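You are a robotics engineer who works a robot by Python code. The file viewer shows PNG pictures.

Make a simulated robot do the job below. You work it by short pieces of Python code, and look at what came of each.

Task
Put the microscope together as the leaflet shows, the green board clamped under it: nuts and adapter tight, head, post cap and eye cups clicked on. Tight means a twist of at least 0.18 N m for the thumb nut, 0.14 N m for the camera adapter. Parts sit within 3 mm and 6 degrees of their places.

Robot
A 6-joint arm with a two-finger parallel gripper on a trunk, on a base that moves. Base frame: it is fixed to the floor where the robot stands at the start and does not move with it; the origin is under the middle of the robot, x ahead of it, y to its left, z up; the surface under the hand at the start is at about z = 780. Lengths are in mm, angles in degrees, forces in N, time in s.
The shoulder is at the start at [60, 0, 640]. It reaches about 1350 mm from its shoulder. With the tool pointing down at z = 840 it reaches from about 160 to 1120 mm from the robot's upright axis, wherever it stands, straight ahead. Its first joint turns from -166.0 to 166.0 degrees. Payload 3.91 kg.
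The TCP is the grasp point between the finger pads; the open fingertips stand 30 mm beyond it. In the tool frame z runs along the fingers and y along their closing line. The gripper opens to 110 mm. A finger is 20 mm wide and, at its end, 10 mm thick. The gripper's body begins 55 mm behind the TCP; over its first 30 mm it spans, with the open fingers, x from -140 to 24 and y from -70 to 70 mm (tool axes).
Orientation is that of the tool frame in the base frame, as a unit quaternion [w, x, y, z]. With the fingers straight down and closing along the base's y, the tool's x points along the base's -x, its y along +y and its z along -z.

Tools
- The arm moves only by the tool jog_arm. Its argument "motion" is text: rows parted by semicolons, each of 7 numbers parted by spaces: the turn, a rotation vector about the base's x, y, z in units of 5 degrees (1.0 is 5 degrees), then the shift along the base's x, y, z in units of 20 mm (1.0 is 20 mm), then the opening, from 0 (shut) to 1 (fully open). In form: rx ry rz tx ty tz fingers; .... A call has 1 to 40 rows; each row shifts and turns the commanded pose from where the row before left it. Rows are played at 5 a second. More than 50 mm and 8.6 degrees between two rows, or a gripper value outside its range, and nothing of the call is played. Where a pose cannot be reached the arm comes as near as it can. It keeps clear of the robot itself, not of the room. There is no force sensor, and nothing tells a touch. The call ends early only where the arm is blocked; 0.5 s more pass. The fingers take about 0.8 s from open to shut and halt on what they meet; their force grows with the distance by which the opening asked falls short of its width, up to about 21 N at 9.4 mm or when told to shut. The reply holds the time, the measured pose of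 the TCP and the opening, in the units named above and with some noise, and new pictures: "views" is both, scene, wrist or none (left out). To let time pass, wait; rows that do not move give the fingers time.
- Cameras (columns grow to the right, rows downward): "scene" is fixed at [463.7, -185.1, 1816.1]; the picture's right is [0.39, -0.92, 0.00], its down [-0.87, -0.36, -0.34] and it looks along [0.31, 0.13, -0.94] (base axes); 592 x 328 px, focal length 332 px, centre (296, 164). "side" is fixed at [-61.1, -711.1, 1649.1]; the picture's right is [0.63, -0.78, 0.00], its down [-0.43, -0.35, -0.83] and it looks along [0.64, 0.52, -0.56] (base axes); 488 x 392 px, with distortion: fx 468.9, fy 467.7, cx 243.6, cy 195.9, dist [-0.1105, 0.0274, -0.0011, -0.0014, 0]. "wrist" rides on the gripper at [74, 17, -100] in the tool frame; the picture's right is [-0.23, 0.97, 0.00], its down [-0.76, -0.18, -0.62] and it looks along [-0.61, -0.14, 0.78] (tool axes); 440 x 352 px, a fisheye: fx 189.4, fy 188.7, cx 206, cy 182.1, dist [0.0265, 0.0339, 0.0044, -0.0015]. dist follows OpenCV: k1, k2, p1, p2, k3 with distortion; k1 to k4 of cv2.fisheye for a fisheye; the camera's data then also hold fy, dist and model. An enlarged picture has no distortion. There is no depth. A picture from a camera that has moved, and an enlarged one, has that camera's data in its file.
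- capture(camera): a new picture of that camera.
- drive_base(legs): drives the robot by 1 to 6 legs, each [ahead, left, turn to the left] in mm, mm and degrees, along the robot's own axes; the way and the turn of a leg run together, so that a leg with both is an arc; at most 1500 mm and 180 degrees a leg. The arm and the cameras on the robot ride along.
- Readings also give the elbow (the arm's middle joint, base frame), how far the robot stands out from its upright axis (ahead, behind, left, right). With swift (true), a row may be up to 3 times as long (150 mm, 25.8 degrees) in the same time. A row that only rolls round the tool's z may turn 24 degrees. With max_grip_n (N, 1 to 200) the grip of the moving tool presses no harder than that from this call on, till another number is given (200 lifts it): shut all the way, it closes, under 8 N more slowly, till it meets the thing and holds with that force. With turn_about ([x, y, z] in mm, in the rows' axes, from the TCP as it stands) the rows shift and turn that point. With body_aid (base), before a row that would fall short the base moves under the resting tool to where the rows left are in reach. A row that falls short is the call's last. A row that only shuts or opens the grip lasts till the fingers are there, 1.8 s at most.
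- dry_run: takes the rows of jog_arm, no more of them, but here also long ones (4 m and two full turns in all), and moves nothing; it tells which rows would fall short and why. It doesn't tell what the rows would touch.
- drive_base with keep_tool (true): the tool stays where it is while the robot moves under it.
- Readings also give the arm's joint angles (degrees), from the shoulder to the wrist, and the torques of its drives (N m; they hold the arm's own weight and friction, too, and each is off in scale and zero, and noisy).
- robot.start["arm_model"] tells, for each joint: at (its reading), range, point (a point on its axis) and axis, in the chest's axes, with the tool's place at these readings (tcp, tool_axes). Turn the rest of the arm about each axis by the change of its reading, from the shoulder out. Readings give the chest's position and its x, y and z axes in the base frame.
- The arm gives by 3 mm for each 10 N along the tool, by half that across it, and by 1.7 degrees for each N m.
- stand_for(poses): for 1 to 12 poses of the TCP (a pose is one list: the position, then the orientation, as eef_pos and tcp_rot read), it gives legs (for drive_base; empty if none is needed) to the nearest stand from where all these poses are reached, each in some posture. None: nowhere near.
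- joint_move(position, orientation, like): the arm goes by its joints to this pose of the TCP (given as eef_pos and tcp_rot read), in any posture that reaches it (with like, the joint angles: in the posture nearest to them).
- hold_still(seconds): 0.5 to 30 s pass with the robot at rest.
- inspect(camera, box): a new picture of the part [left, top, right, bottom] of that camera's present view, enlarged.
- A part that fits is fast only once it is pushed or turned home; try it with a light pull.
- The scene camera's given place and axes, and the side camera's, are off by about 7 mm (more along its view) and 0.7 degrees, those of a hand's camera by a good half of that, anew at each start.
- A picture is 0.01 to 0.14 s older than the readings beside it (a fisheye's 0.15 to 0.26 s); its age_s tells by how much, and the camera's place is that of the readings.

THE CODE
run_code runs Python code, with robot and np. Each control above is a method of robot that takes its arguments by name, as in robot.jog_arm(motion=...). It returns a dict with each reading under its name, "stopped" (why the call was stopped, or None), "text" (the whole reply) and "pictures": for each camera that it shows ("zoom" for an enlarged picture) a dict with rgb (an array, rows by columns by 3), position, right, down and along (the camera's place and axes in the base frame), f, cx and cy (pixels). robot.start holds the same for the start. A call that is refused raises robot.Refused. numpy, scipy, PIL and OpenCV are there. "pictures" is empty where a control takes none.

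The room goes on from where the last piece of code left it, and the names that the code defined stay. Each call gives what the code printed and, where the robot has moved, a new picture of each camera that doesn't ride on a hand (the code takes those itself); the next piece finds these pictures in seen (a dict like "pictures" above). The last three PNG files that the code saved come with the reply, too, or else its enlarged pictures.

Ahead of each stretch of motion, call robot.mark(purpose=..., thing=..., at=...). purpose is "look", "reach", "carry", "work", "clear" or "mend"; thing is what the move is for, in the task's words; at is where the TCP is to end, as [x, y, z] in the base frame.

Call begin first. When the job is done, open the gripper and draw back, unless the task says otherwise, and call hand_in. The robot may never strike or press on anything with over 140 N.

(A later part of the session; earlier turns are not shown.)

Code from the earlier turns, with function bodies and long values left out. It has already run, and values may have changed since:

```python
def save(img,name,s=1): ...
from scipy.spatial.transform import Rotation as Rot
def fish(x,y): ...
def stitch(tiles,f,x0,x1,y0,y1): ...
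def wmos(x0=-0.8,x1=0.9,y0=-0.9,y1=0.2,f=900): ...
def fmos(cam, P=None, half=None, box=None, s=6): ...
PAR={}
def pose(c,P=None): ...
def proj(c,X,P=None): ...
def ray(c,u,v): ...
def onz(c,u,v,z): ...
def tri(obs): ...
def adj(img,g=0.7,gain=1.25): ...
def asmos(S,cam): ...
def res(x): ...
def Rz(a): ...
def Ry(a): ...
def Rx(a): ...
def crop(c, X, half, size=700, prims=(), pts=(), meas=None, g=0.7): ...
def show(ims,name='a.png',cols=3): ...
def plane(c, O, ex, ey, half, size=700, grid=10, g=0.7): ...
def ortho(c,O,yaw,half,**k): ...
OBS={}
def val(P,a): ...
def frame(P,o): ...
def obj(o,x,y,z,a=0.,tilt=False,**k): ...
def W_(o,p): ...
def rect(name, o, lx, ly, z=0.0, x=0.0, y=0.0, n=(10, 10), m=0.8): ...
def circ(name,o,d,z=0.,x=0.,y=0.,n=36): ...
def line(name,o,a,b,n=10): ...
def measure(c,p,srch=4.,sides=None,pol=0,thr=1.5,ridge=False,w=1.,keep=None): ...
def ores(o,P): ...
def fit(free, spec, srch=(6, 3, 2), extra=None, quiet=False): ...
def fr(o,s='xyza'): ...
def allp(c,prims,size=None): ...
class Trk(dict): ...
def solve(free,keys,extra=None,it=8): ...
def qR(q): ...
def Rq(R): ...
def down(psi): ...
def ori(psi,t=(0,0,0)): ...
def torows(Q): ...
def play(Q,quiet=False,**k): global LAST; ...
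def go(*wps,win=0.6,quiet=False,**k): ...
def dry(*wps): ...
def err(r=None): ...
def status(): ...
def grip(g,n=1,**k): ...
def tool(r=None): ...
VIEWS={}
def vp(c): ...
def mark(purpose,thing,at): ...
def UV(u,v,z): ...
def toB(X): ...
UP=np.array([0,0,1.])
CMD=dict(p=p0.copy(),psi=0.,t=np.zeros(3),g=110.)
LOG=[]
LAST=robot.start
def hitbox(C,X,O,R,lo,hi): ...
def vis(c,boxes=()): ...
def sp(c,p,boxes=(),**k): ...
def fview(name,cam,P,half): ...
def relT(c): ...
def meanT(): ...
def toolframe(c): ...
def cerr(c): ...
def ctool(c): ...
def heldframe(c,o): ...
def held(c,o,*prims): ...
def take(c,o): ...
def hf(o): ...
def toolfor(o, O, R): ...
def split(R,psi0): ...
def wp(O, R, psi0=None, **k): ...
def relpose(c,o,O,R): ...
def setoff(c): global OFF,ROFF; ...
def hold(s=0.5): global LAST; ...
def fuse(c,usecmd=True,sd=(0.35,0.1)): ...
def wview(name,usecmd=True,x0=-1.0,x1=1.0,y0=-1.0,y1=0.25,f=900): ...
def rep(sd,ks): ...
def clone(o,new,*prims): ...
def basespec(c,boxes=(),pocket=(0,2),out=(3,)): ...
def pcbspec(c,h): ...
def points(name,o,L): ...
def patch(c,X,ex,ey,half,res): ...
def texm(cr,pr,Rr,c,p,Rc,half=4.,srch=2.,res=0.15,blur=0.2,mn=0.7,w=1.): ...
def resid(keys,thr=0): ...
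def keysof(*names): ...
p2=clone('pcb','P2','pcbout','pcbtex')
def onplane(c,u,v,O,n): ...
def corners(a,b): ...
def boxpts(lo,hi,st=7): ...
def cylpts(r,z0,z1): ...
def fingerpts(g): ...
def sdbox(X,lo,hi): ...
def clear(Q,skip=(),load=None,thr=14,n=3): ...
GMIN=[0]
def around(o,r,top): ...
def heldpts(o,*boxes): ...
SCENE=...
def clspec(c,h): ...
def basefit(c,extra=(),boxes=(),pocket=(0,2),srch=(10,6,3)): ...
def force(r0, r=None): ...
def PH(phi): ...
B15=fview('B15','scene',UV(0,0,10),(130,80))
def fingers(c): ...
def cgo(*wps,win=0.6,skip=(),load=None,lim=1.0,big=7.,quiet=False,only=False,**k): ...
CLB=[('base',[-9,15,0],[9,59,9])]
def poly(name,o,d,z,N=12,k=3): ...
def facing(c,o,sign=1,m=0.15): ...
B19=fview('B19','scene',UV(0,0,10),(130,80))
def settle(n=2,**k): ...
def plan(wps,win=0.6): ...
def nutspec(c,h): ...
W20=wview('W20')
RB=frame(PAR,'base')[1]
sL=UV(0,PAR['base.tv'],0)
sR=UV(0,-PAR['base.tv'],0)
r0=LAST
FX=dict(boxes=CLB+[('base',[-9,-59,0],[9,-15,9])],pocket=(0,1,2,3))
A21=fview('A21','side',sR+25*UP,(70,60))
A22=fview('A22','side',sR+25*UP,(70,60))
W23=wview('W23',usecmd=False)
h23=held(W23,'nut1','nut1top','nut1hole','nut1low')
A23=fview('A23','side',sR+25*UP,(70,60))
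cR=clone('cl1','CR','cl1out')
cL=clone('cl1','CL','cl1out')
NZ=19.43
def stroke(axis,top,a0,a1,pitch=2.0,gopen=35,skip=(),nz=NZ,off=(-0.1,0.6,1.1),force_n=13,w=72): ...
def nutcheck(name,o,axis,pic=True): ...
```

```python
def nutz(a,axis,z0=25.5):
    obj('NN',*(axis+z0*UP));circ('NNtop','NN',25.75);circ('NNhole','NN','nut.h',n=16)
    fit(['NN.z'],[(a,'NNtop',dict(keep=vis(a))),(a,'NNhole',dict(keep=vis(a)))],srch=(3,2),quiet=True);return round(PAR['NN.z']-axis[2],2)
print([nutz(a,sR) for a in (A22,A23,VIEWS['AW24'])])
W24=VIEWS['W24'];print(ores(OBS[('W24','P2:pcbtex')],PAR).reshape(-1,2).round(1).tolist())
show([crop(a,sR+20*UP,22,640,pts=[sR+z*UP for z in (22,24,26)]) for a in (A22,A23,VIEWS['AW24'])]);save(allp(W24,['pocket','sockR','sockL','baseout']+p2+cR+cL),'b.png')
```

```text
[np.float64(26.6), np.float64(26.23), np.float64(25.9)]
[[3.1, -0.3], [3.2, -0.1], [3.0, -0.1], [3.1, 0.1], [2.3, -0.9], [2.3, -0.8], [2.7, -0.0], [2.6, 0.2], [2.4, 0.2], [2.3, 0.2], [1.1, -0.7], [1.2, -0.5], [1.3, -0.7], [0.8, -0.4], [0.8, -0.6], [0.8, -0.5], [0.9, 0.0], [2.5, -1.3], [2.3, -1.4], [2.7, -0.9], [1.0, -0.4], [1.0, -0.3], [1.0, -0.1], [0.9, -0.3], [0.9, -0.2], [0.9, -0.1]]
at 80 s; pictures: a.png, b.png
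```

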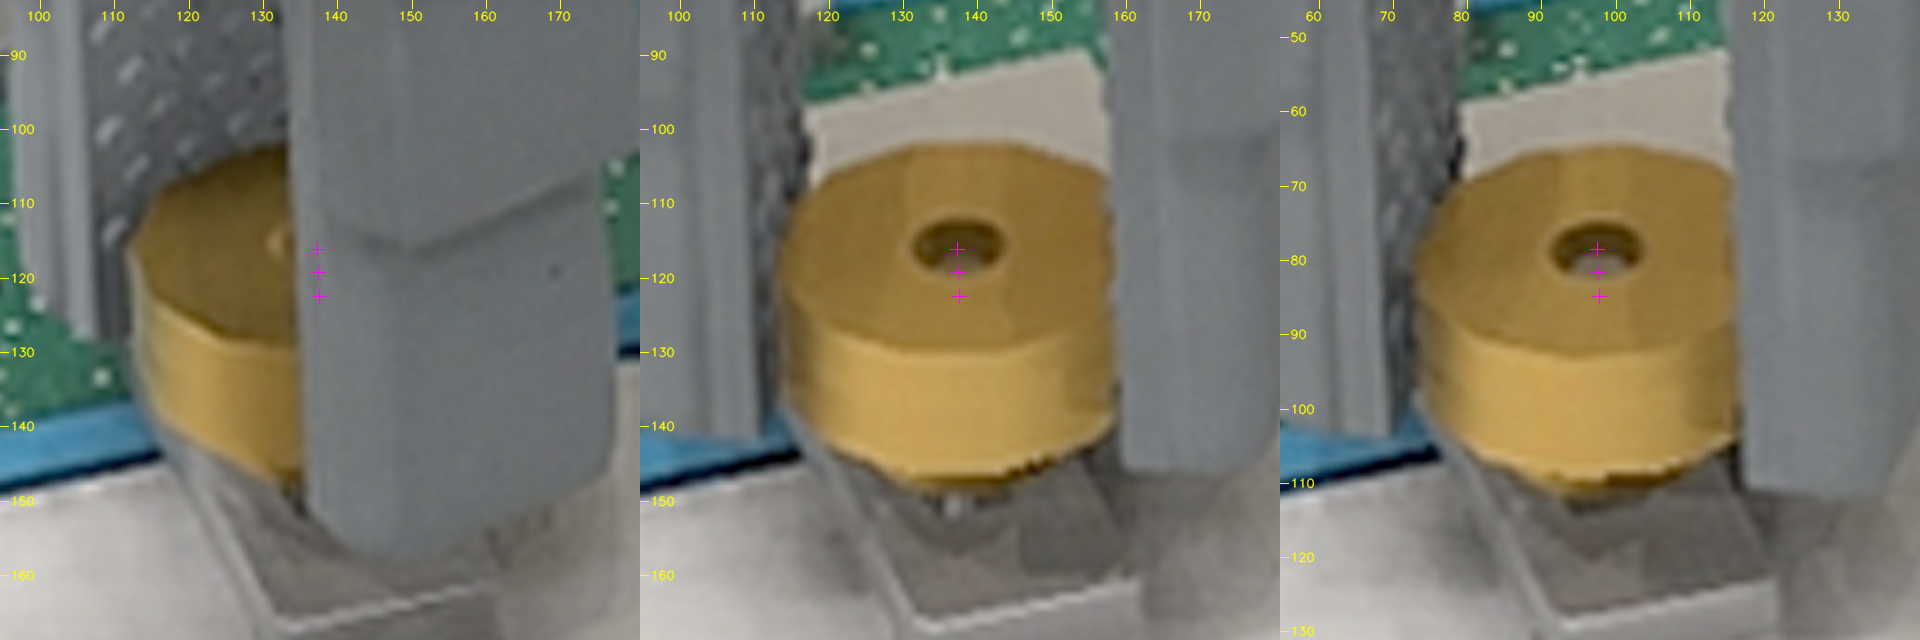

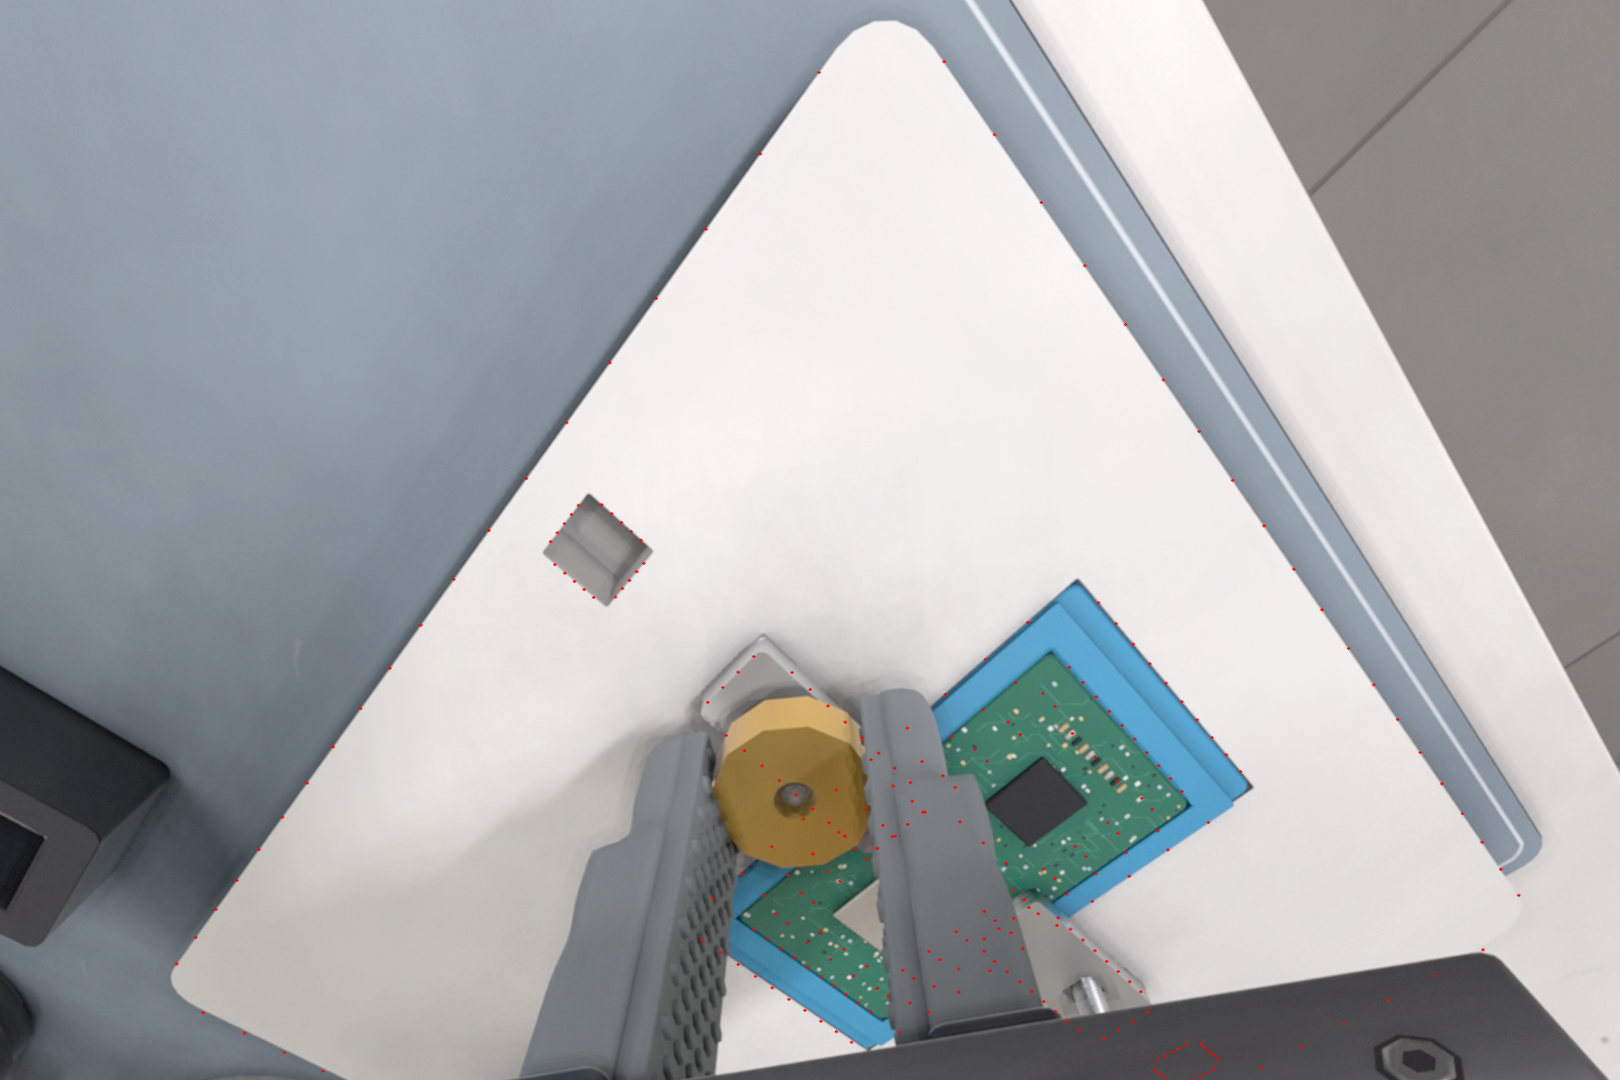

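```python
def strokeQ(axis,top,a0,a1,pitch=1.0,gopen=35,nz=NZ,off=(0.3,0.8,1.2),w=85,press=0.8):
    p=axis+(top+nz)*UP-np.array(off);sv=dict(CMD);Q=[np.r_[CMD['p'],CMD['psi'],CMD['t'],gopen]];CMD['g']=gopen
    Q+=list(plan([dict(p=p,psi=PH(a0),w=112)],0.2));CMD.update(p=p,psi=PH(a0),g=0.);Q.append(np.r_[p,PH(a0),CMD['t'],0])
    Q+=list(plan([dict(p=p-(press+pitch*(a0-a1)/360)*UP,psi=PH(a1),w=w)],0.4));Q.append(Q[-1]);CMD.update(sv);return np.array(Q)
NS=0
def strokes(axis,top,a0,a1,n,skip,fn=13,z0=None,tq=0.15,**k):
    global NS
    for i in range(n):
        Q=strokeQ(axis,top,a0,a1,**k)
        if i==0:
            b=clear(Q,skip);assert all(v[0]>(1 if kk[0]=='fingers' else 5) for kk,v in b.items())
        r=play(Q,quiet=True,max_grip_n=fn);NS+=1;a=fview(f'N{NS}','side',axis+20*UP,(45,40));new=nutz(a,axis,top-0.4)
        print(NS,'t',r['time_s'],'top',new,'gap',r['finger_gap'],'tq',r['joint torques'],'rot',err()[1]);d=top-new;top=new
        if abs(r['joint torques'][6]+0.06)>tq or d<0.12: break
    show([crop(a,axis+17*UP,35,800)]);return top
top=strokes(sR,25.9,207,57,3,['studR'])
```

```text
clearance (22 rows): fingers-clR 5.8@0.3, camera-post 6.4@11.3, copper-post 7.4@0.3, fingers-plate 13.8@1.0
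1 t 85.6 top 25.44 gap 23.5 tq [-2.71, -42.67, -1.41, -15.25, 0.64, 1.34, -0.1] rot [ 0.14 -0.04 -0.28]
2 t 91.6 top 25.02 gap 23.8 tq [-0.93, -40.16, -1.58, -16.78, 0.28, 0.24, -0.09] rot [-0.05  0.27 -0.05]
3 t 97.6 top 24.62 gap 25.2 tq [-0.51, -41.48, -1.44, -15.36, 0.22, 0.92, -0.19] rot [ 0.2   0.21 -0.17]
at 98 s; pictures: scene, side, a.png
```

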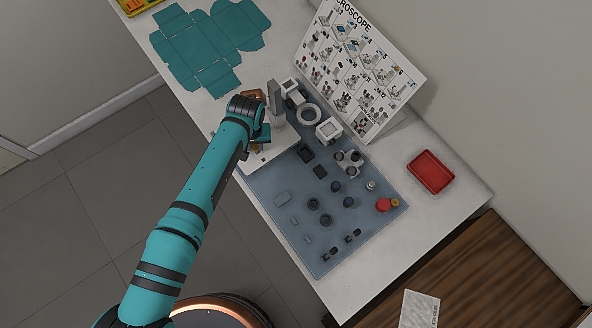

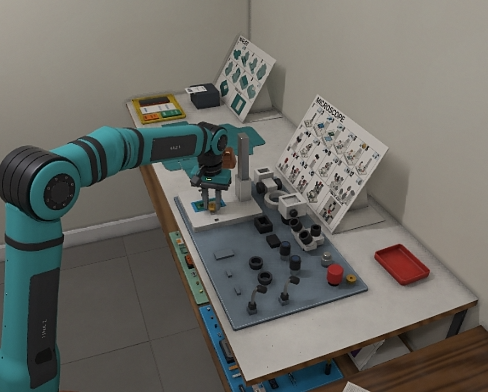

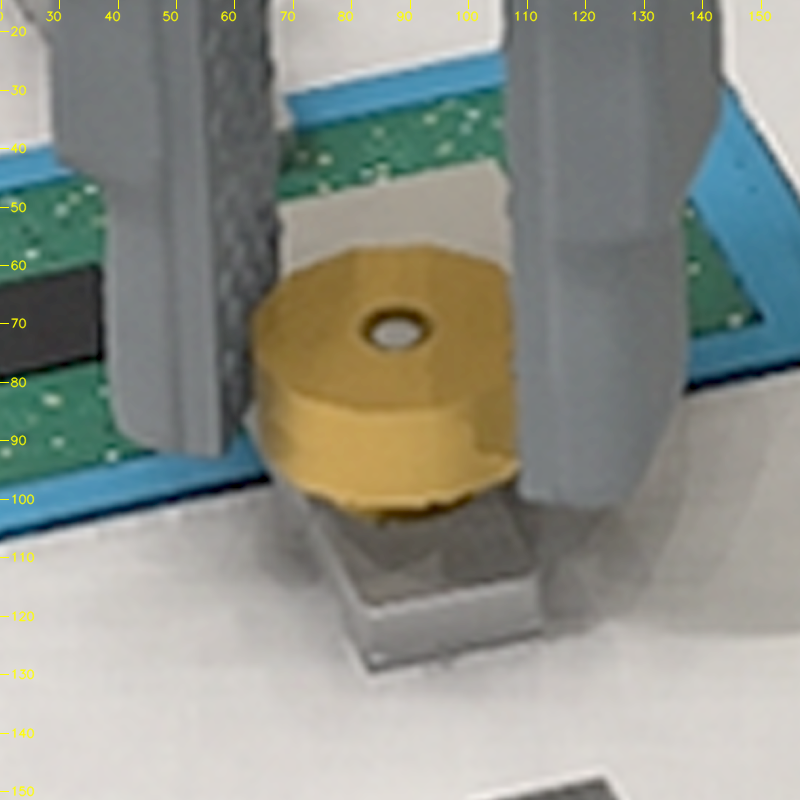

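```python
top=nutcheck('W25','nut1',sR,pic=True)
a=PAR['nut1H.a'];print(a)
p=sR+(24.6+NZ)*UP-np.array([0.3,0.8,1.2])
psi=CMD['psi']+a+60
Q=[np.r_[CMD['p'],CMD['psi'],CMD['t'],35]];CMD['g']=35.;Q+=list(plan([dict(p=p,psi=psi,w=100)],0.2));Q.append(np.r_[p,psi,CMD['t'],0]);Q.append(Q[-1])
play(np.array(Q),max_grip_n=200)
for i in range(8):
    go(dict(psi=CMD['psi']-4,T=0.2),win=0.2,quiet=True);tq=LAST['joint torques'][6];print(round(CMD['psi'],1),tq,LAST['finger_gap'],err()[1],LAST['joint angles'][6])
    if tq+0.06>0.33: break
```

```text
W25/P2:pcbtex:52:0.84 W25/baseout:20:0.06 W25/pocket:24:0.47 W25/sockR:20:0.24
off (array([0.41, 0.89, 2.84]), array([0.05, 0.35, 0.37]))
nut top [-0.14  0.05 24.55] in hand [-0.09, 0.05, -20.32, 14.47]
14.469695718857931
t=100.2 pos=[786.6, 88.3, 852.8] psi=100.9 err=[1.02 0.65 2.99] rot=[-0.31 -0.14  0.25] gap=23.4 tq=[-1.06, -40.56, -1.29, -16.8, 0.34, 0.24, -0.14] j=[-7.1, 14.7, 0.0, 94.9, -0.4, 70.0, -93.9]
96.9 -0.05 23.4 [-0.4  -0.06  0.18] -89.8
92.9 -0.17 23.4 [-0.32 -0.12  0.37] -86.0
88.9 -0.02 23.4 [-0.32  0.05  0.07] -81.8
84.9 -0.2 23.4 [-0.4   0.15  0.18] -77.9
80.9 -0.13 23.4 [-0.48  0.09  0.2 ] -73.9
76.9 -0.17 23.4 [-0.39  0.18  0.21] -69.9
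72.9 -0.14 23.4 [-0.41  0.03  0.13] -66.0
68.9 -0.16 23.4 [-0.48  0.14  0.44] -62.0
at 107 s; pictures: scene, side, a.png
```

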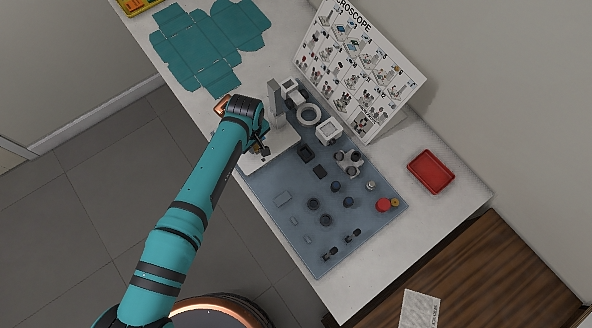

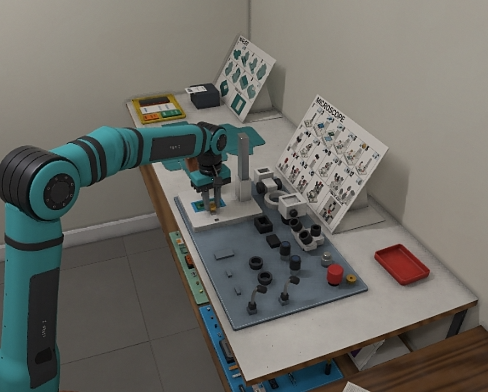

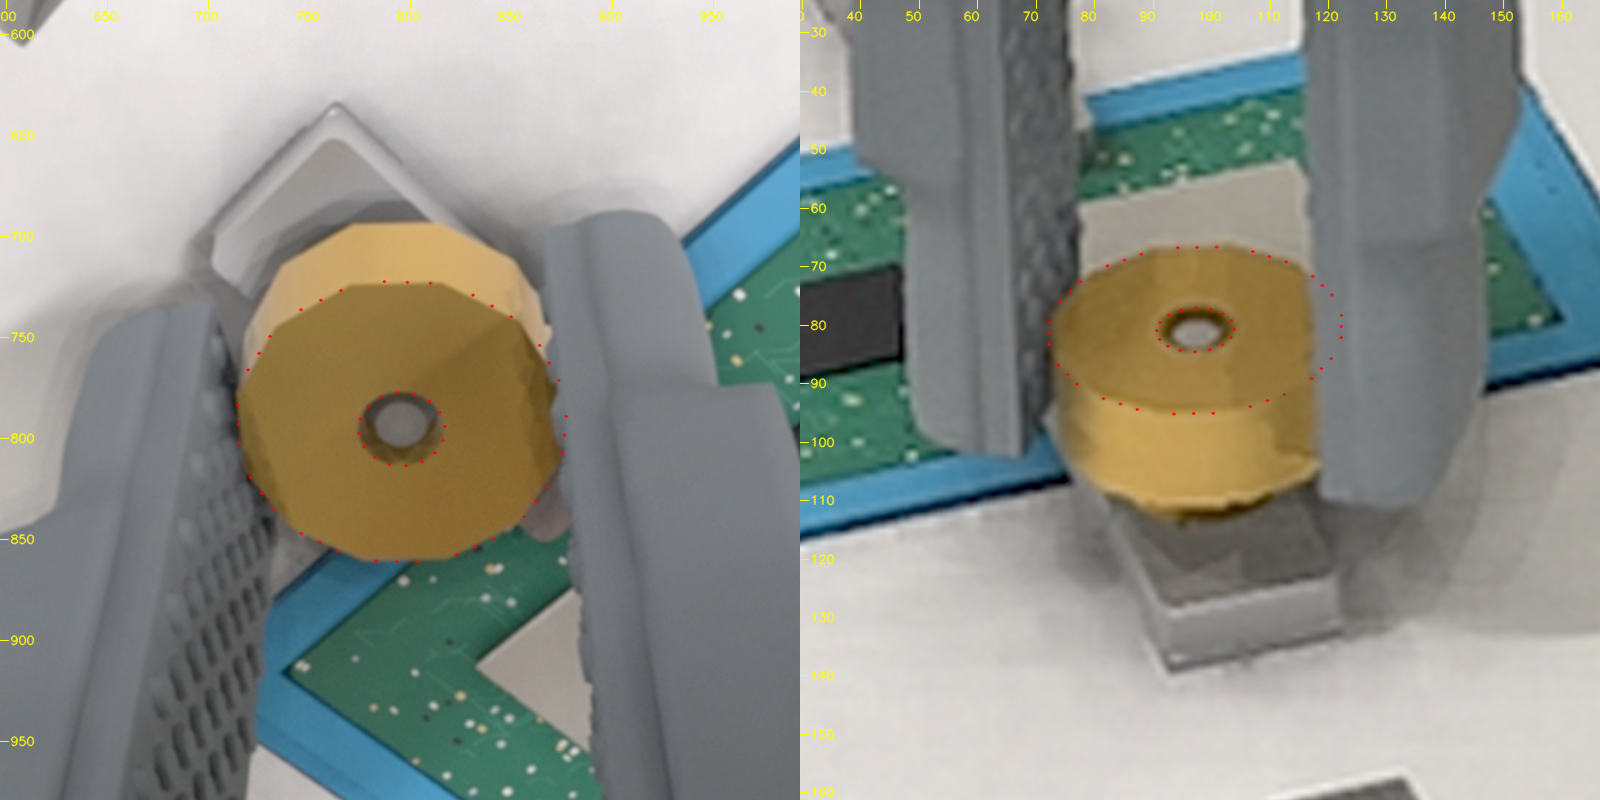

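```python
def strokes(axis,top,a0,a1,n,skip,fn=13,tq=0.17,dmin=0.28,**k):
    global NS
    for i in range(n):
        Q=strokeQ(axis,top,a0,a1,**k)
        if i==0:
            b=clear(Q,skip);assert all(v[0]>(1 if kk[0]=='fingers' else 5) for kk,v in b.items())
        r=play(Q,quiet=True,max_grip_n=fn);NS+=1;a=fview(f'N{NS}','side',axis+20*UP,(45,40));new=nutz(a,axis,top-0.4)
        print(NS,'t',r['time_s'],'top',new,'gap',r['finger_gap'],'tq',r['joint torques'],'rot',err()[1]);d=top-new;top=new
        if abs(r['joint torques'][6]+0.08)>tq or d<dmin: break
    show([crop(a,axis+17*UP,35,800)]);return top
go(dict(psi=PH(57),w=70),win=0.2,quiet=True)
top=strokes(sR,24.35,207,57,6,['studR'])
```

```text
clearance (22 rows): fingers-clR 4.9@21.0, camera-post 6.4@11.3, copper-post 7.5@21.0, fingers-plate 12.8@21.0
4 t 114.3 top 24.0 gap 24.0 tq [-0.66, -41.54, -1.31, -19.41, 0.38, -0.33, -0.18] rot [ 0.01  0.52 -0.28]
5 t 120.0 top 23.57 gap 24.5 tq [-2.9, -40.57, -1.31, -16.3, 0.62, 0.36, -0.13] rot [-0.08  0.38 -0.17]
6 t 126.1 top 22.99 gap 25.3 tq [-0.76, -42.34, -1.02, -18.12, 0.23, 0.22, -0.18] rot [ 0.03  0.41 -0.05]
7 t 132.3 top 22.61 gap 23.6 tq [-0.72, -38.63, -1.3, -15.89, 0.22, 0.16, -0.09] rot [ 0.12  0.55 -0.05]
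8 t 138.0 top 22.39 gap 25.2 tq [-0.45, -40.63, -1.45, -17.07, 0.08, -0.05, -0.06] rot [ 0.03  0.41 -0.05]
at 138 s; pictures: scene, side, a.png
```

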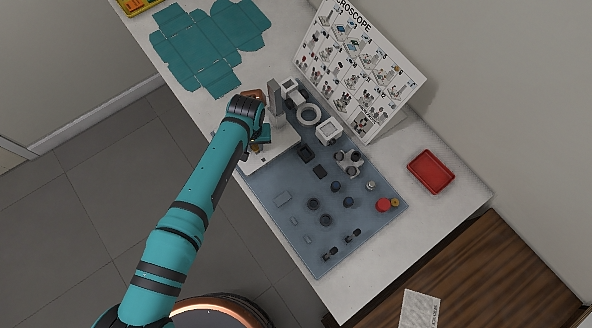

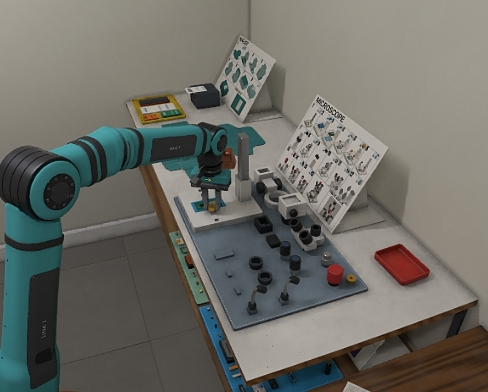

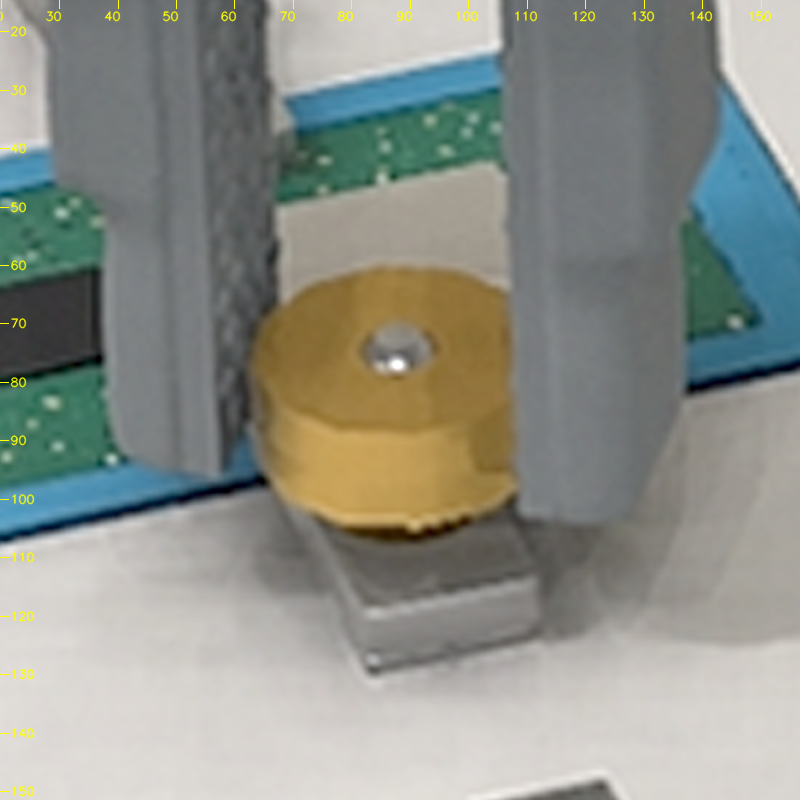

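```python
def flats(name,o):
    c=wview(name,usecmd=False,x0=-0.35,x1=0.35,y0=-0.45,y1=0.15);h=held(c,o,o+'top');best=[]
    for da in (0,10,20):
        PAR[o+'H.a']=da;PAR[o+'H.y']=0.;k=fit(fr(o+'H','xya'),[sp(c,h[0])],srch=(8,4,2),quiet=True);best.append((np.mean(np.abs(ores(OBS[k[0]],PAR))),(PAR[o+'H.a']+15)%30-15))
    PAR[o+'H.a']=min(best)[1];print('flats',np.round(sorted(best),2).tolist());show([crop(c,heldframe(c,o)(PAR)[0],22,600,h)],'b.png');return min(best)[1]
def regrip(p,psi,fn=200):
    Q=[np.r_[CMD['p'],CMD['psi'],CMD['t'],35]];g=CMD['g'];CMD['g']=35.;Q+=list(plan([dict(p=p,psi=psi,w=105)],0.2));Q.append(np.r_[p,psi,CMD['t'],0]);CMD['g']=g
    play(np.array(Q),max_grip_n=fn)
def tighten(amin,step=15,lim=0.25):
    while CMD['psi']-step>=PH(amin)-0.1:
        go(dict(psi=CMD['psi']-step,w=45),win=0.2,quiet=True);tq=LAST['joint torques'][6];print(round(CMD['psi']-PH(0),1),tq,LAST['finger_gap'],err()[1])
        if abs(tq+0.08)>lim: return True
    return False
PAR['nut1H.z']=-19.9
a=flats('W26','nut1')
regrip(sR+(22.4+NZ)*UP-np.array([0.3,0.8,1.4]),CMD['psi']+a+(150 if a<0 else 120))
print(tighten(57,step=18))
```

```text
flats [[0.69, 4.46], [0.78, 5.51], [0.83, 5.71]]
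t=140.8 pos=[785.0, 86.9, 851.8] psi=150.9 err=[-0.58 -0.75  4.39] rot=[-0.   -0.42 -0.05] gap=24.1 tq=[-0.37, -40.13, -1.63, -16.88, 0.3, 0.3, -0.1] j=[-6.9, 14.6, 0.0, 95.3, -0.1, 69.4, -143.8]
163.5 0.24 23.7 [-0.6  -0.19  0.21]
True
at 143 s; pictures: scene, side, b.png
```

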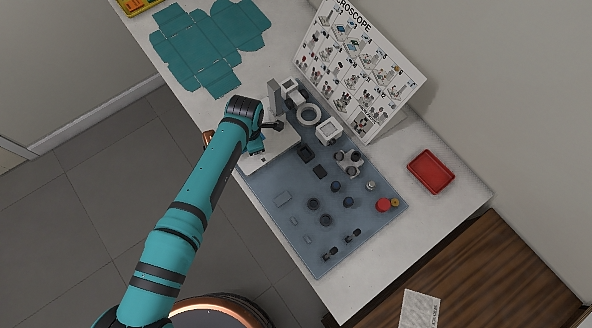

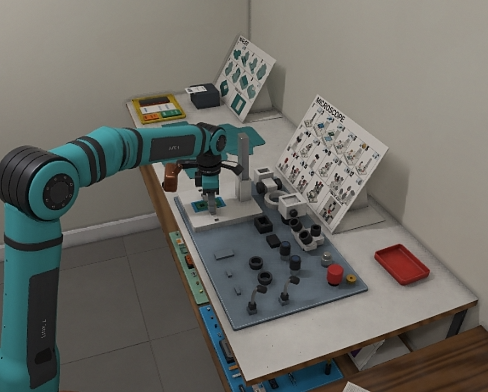

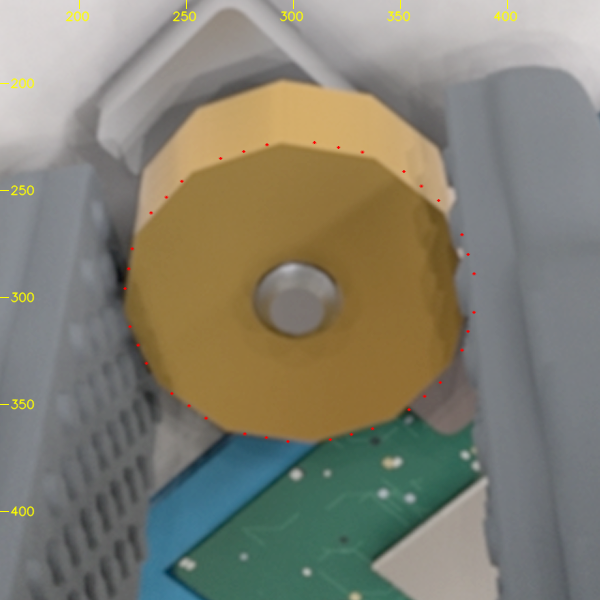

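```python
go(dict(psi=CMD['psi']-3,T=0.2),'s',win=0.2)
W27=wview('W27',usecmd=False);k27=basefit(W27,**FX)
h=held(W27,'nut1','nut1top');fit(fr('nut1H','xyza'),[sp(W27,h[0])],srch=(8,4,2))
print(relpose(W27,'nut1',sR,RB)[0])
show([crop(W27,UV(0,-15,8),75,1000,h+cR+cL+p2[:1])])
```

```text
t=143.5 pos=[784.7, 89.3, 851.5] psi=129.9 err=[-0.88  1.65  4.09] rot=[-0.36  0.09  0.34] gap=23.6 tq=[-0.33, -43.49, -0.86, -19.87, 0.26, 0.41, 0.15] j=[-7.1, 14.7, 0.0, 95.0, -0.4, 70.0, -123.1]
W27/P2:pcbtex:34:0.23 W27/baseout:14:0.33 W27/pocket:25:0.22 W27/sockL:20:0.29 W27/sockR:20:0.27
off (array([-0.07,  1.09,  3.61]), array([-0.35, -0.13,  0.83]))
nut1H.x=0.28(0.17)  nut1H.y=-0.19(0.07)  nut1H.z=-22.30(0.28)  nut1H.a=11.28(1.16)
   res W27/W27:nut1top:23:0.11
[-0.54  0.25 21.74]
at 144 s; pictures: scene, side, a.png
```

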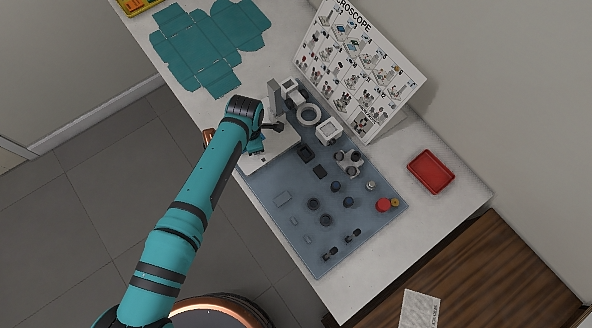

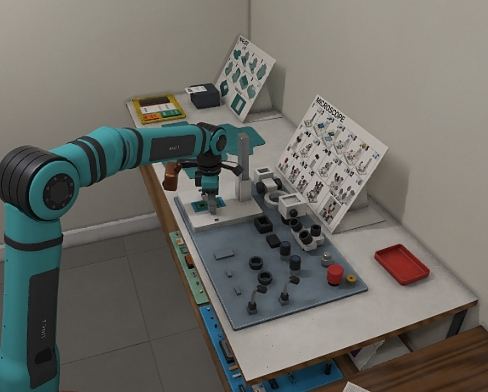

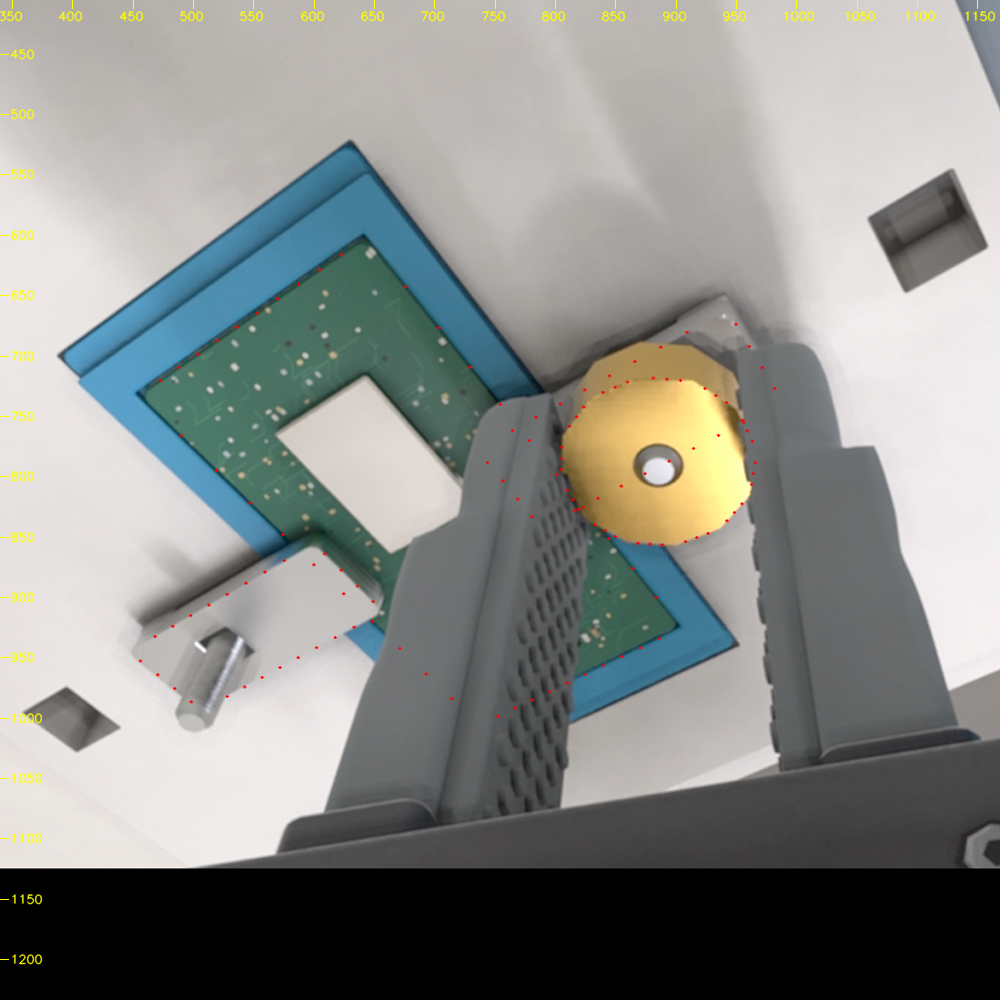

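```python
mark('clear','thumb nut',CMD['p']+60*UP)
grip(37,1,max_grip_n=200);GMIN[0]=0;SCENE['studR']=([-13,-56,0],[13,-30,24])
OFF=np.array([-0.3,-0.5,1.3]);ROFF=np.array([0,0.1,0.1])
tg=W_('nut2',[0,0,-11+30]);w=wp(tg,down(PAR['nut2.a']+120),psi0=130,v=70)
mark('reach','second thumb nut',tg)
cgo(dict(p=UV(-2,-46,85),v=130),dict(p=UV(40,-200,108),v=210),dict(w,p=w['p']+85*UP,v=210),dict(w,p=w['p']+30*UP,v=130),w,'s',skip=['plate','studR'],big=5)
grip(0)
W28=wview('W28');take(W28,'nut2');h28=held(W28,'nut2','nut2top','nut2hole','nut2low')
k28=fit(vp(W28),[sp(W28,'matline',ridge=True,thr=3)],srch=(12,6,3));print(cerr(W28));take(W28,'nut2')
fit(fr('nut2H','xya'),nutspec(W28,h28),srch=(8,4,2))
save(allp(W28,h28+['matline']),'a.png')
```

```text
t=144.4 pos=[784.0, 86.8, 851.6] psi=129.9 err=[-1.58 -0.85  4.19] rot=[-0.35 -0.42 -0.02] gap=36.8 tq=[-0.89, -40.58, -0.87, -17.27, 0.3, 0.23, -0.04] j=[-7.0, 14.6, 0.0, 95.1, -0.4, 69.8, -122.7]
clearance (23 rows): fingers-nut2 1.9@19.0, fingers-mat 4.9@21.0, fingers-clR 5.4@0.3, copper-lamp2 7.7@21.0, fingers-red 9.2@19.7
t=149.8 pos=[796.5, -383.5, 824.4] psi=134.2 err=[ 0.31 -1.08  3.93] rot=[-0.37 -0.49 -0.13] gap=36.8 tq=[-1.17, -50.01, -1.12, -16.99, 0.24, 0.28, -0.02] j=[27.5, 24.4, 0.0, 83.6, 0.0, 71.0, -161.5]
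t=150.3 pos=[796.7, -383.5, 824.3] psi=134.2 err=[ 0.51 -1.08  3.83] rot=[-0.43 -0.34 -0.13] gap=24.8 tq=[-1.81, -48.14, -1.32, -17.3, 0.34, 0.15, -0.03] j=[27.5, 24.5, 0.0, 83.5, 0.0, 71.1, -161.4]
W28_0=-0.03(0.22)  W28_1=0.29(0.21)  W28_2=0.05(0.34)  W28_3=0.03(0.08)  W28_4=0.02(0.08)  W28_5=-0.10(0.03)
   res W28/matline:19:0.10
(array([0.04, 0.38, 3.32]), array([-0.23, -0.2 , -0.18]))
nut2H.x=-0.68(0.03)  nut2H.y=-0.00(0.04)  nut2H.a=-123.38(0.92)
   res W28/W28:nut2top:25:0.40 W28/W28:nut2hole:16:0.68
at 150 s; pictures: scene, side, a.png
```

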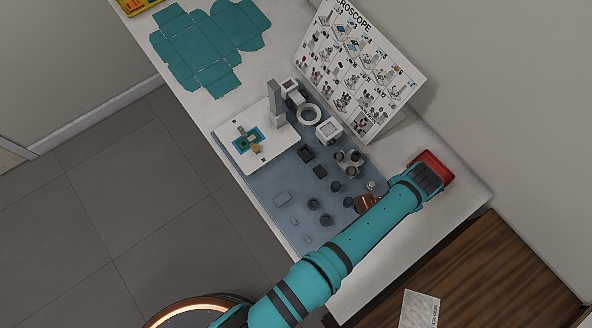

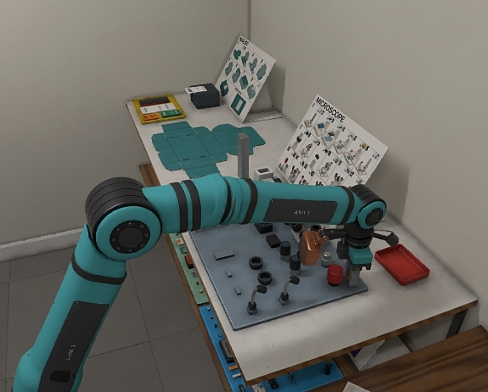

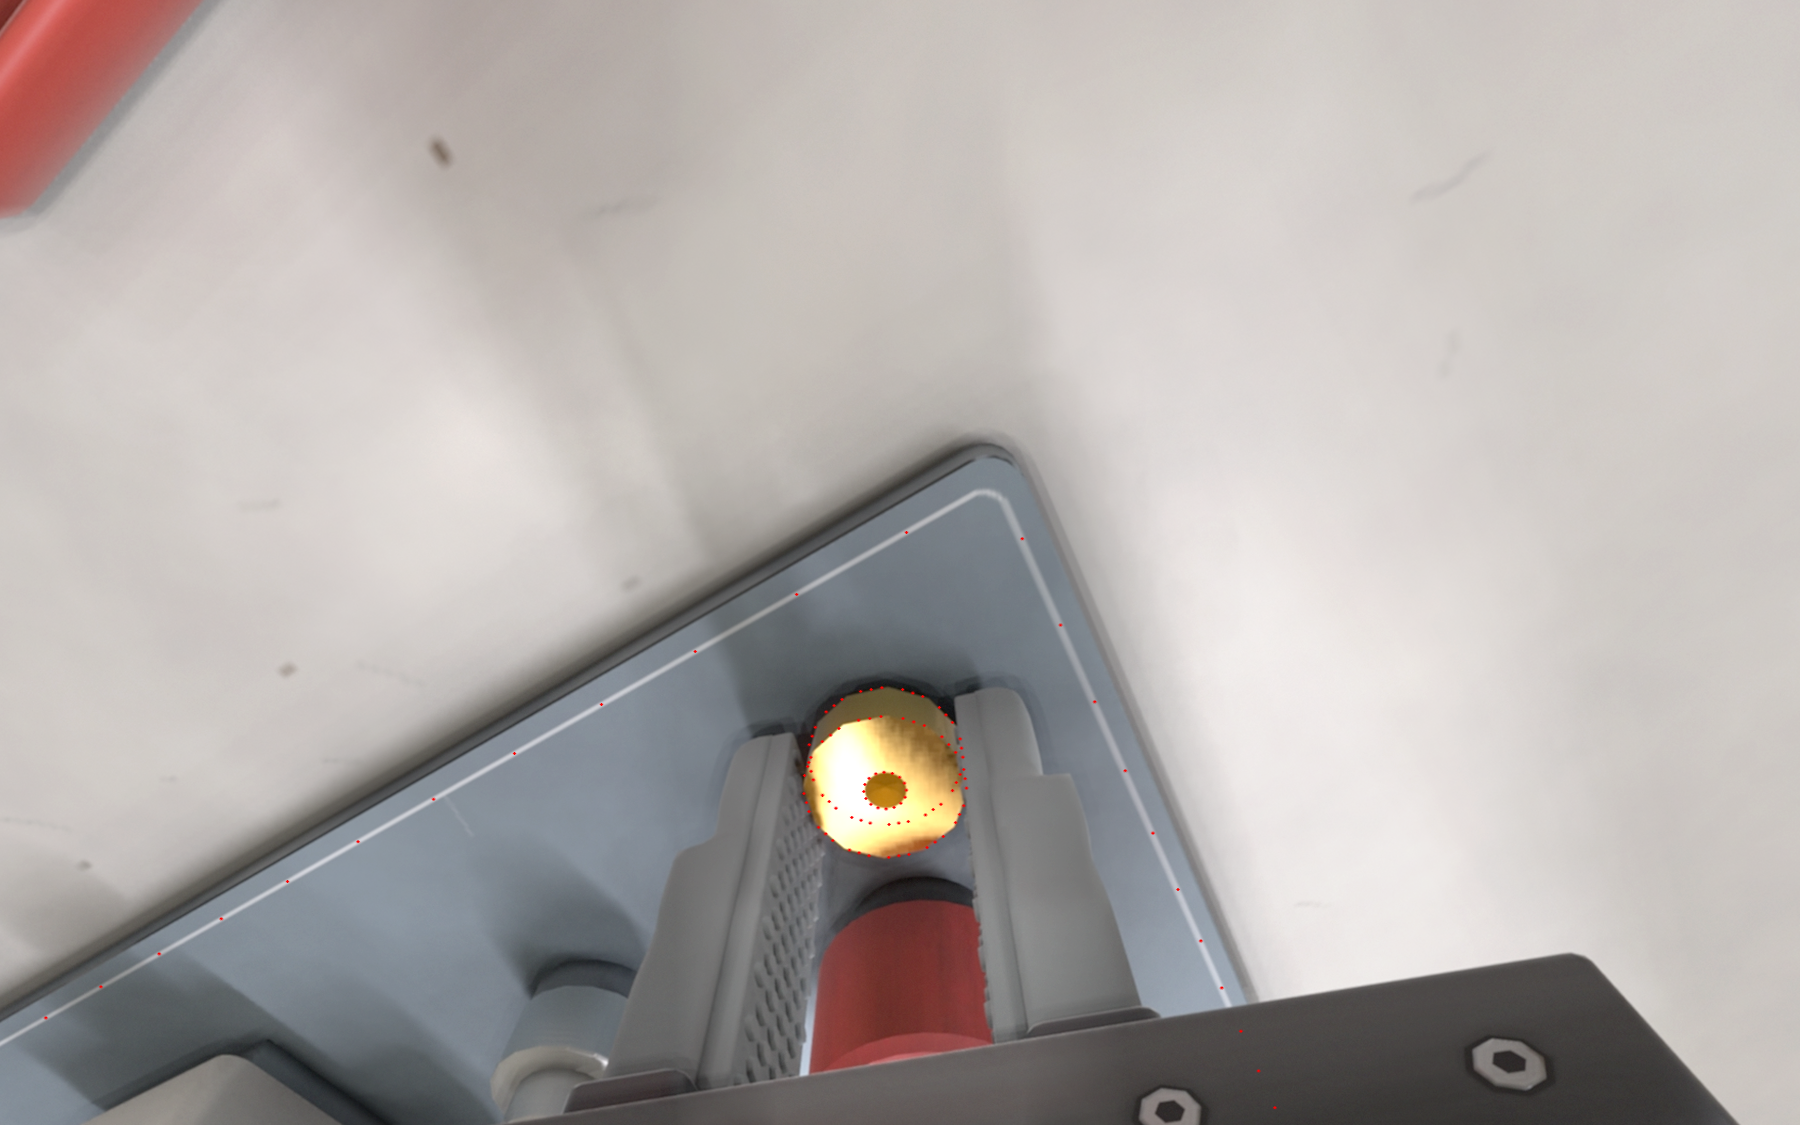

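```python
def shift(dp,dr=(0,0,0)):
    R=Rot.from_rotvec(np.radians(dr)).as_matrix()@ori(CMD['psi'],CMD['t']);psi,t=split(R,CMD['psi']);CMD.update(p=CMD['p']+np.asarray(dp,float),psi=float(psi),t=t)
for cm,r in LOG[-12:]: print(np.array(r['eef_pos'])-cm['p'],Rot.from_matrix(qR(r['tcp_rot'])@ori(cm['psi'],cm['t']).T).as_rotvec(degrees=True))
shift([-0.1,-0.4,2.5],[-0.36,-0.42,-0.05])
W28['cmd']=dict(CMD);fuse(W28);k28=fit(vp(W28),[sp(W28,'matline',ridge=True,thr=3)],srch=(12,6,3));print(cerr(W28));take(W28,'nut2')
fit(fr('nut2H','xya'),nutspec(W28,h28),srch=(8,4,2));print([round(PAR[k],2) for k in hf('nut2')]);PAR['nut2H.p']=PAR['nut2H.r']=0.
OFF=np.array([-0.4,1.0,1.1]);ROFF=np.array([0,0.05,0])
psi=PH(208);R=down(psi);o2,_=frame(PAR,'nut2H');O=sL+(24+2.5+16)*UP-Rz(psi)@o2
mark('carry','second thumb nut',O-15*UP);GMIN[0]=25;del SCENE['nut2']
w=wp(O,R,psi0=175,v=70)
cgo(dict(p=CMD['p']+95*UP,v=160),dict(p=UV(20,-170,112),psi=PH(190),v=220),dict(w,p=UV(-22,0,92),v=200),dict(w,p=w['p']+15*UP+RB@[-4,0,0],v=130),w,'s',big=5,load=heldpts('nut2',([-13,-13,-16],[13,13,0])))
W29=wview('W29');h29=held(W29,'nut2','nut2top','nut2hole','nut2low')
FX=dict(boxes=CLB+[('base',[-14,-59,0],[14,-15,25])],pocket=(0,1,2,3))
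k29=basefit(W29,**FX);print(relpose(W29,'nut2',sL,RB)[0])
A29=fview('A29','side',sL+25*UP,(70,60))
fit(fr('nut2H','xyz'),nutspec(W29,h29)+[(A29,h29[0],dict(keep=vis(A29))),(A29,h29[2],dict(keep=lambda X:vis(A29)(X)&facing(A29,heldframe(W29,'nut2'))(X)))],srch=(3,2));print(relpose(W29,'nut2',sL,RB)[0])
show([crop(W29,sL+15*UP,100,950,h29+['studL','pocket','sockL','baseout']),crop(A29,sL+25*UP,35,950,h29+['studL'])])
```

```text
[1.52 0.25 2.79] [-0.08  0.38  0.42]
[-0.38 -0.85  3.05] [ 0.01  0.52 -0.28]
[ 0.12 -0.75  3.5 ] [-0.08  0.38 -0.17]
[ 0.12 -0.75  3.83] [ 0.03  0.41 -0.05]
[-0.68 -0.15  5.71] [ 0.12  0.55 -0.05]
[-0.68 -0.95  5.39] [ 0.03  0.41 -0.05]
[-0.58 -0.75  4.39] [-0.   -0.42 -0.05]
[-1.08  1.75  3.99] [-0.6  -0.19  0.21]
[-0.88  1.65  4.09] [-0.36  0.09  0.34]
[-1.58 -0.85  4.19] [-0.35 -0.42 -0.02]
[ 0.31 -1.08  3.93] [-0.37 -0.49 -0.13]
[ 0.51 -1.08  3.83] [-0.43 -0.34 -0.13]
W28_0=0.07(0.22)  W28_1=0.34(0.21)  W28_2=0.04(0.34)  W28_3=0.04(0.08)  W28_4=0.00(0.08)  W28_5=-0.09(0.03)
   res W28/matline:19:0.07
(array([0.22, 0.71, 1.65]), array([ 0.03,  0.05, -0.13]))
nut2H.x=-0.18(0.03)  nut2H.y=-0.11(0.03)  nut2H.a=-121.10(1.09)
   res W28/W28:nut2top:26:0.45 W28/W28:nut2hole:16:0.68
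[-0.18, -0.11, -21.85, -121.1, np.float64(0.37), np.float64(0.44)]
clearance (24 rows): load-mat 1.3@0.3, load-red 2.7@0.3, load-studL 2.9@22.0, fingers-red 7.0@0.3, fingers-mat 9.2@0.3, copper-lamp2 9.6@0.3, fingers-studL 13.1@22.0
t=156.0 pos=[830.8, 161.6, 872.2] psi=177.4 err=[0.92 0.19 1.97] rot=[-0.23  0.17  0.19] gap=24.8 tq=[0.05, -44.99, -1.17, -18.18, 0.16, 0.37, -0.16] j=[-12.0, 19.7, 0.0, 85.8, -0.3, 74.4, -165.6]
W29/P2:pcbtex:40:0.87 W29/baseout:11:0.36 W29/pocket:22:0.19 W29/sockL:20:0.16 W29/sockR:15:0.50
off (array([1.12, 1.48, 0.98]), array([-0.26,  0.12,  0.14]))
[ 1.09  1.09 42.38]
nut2H.x=-0.03(0.06)  nut2H.y=-0.08(0.04)  nut2H.z=-22.06(0.09)
   res W29/W29:nut2top:25:0.24 W29/W29:nut2hole:16:0.61 A29/W29:nut2top:18:0.53 A29/W29:nut2low:7:0.21
[ 0.97  0.99 42.17]
at 156 s; pictures: scene, side, a.png
```

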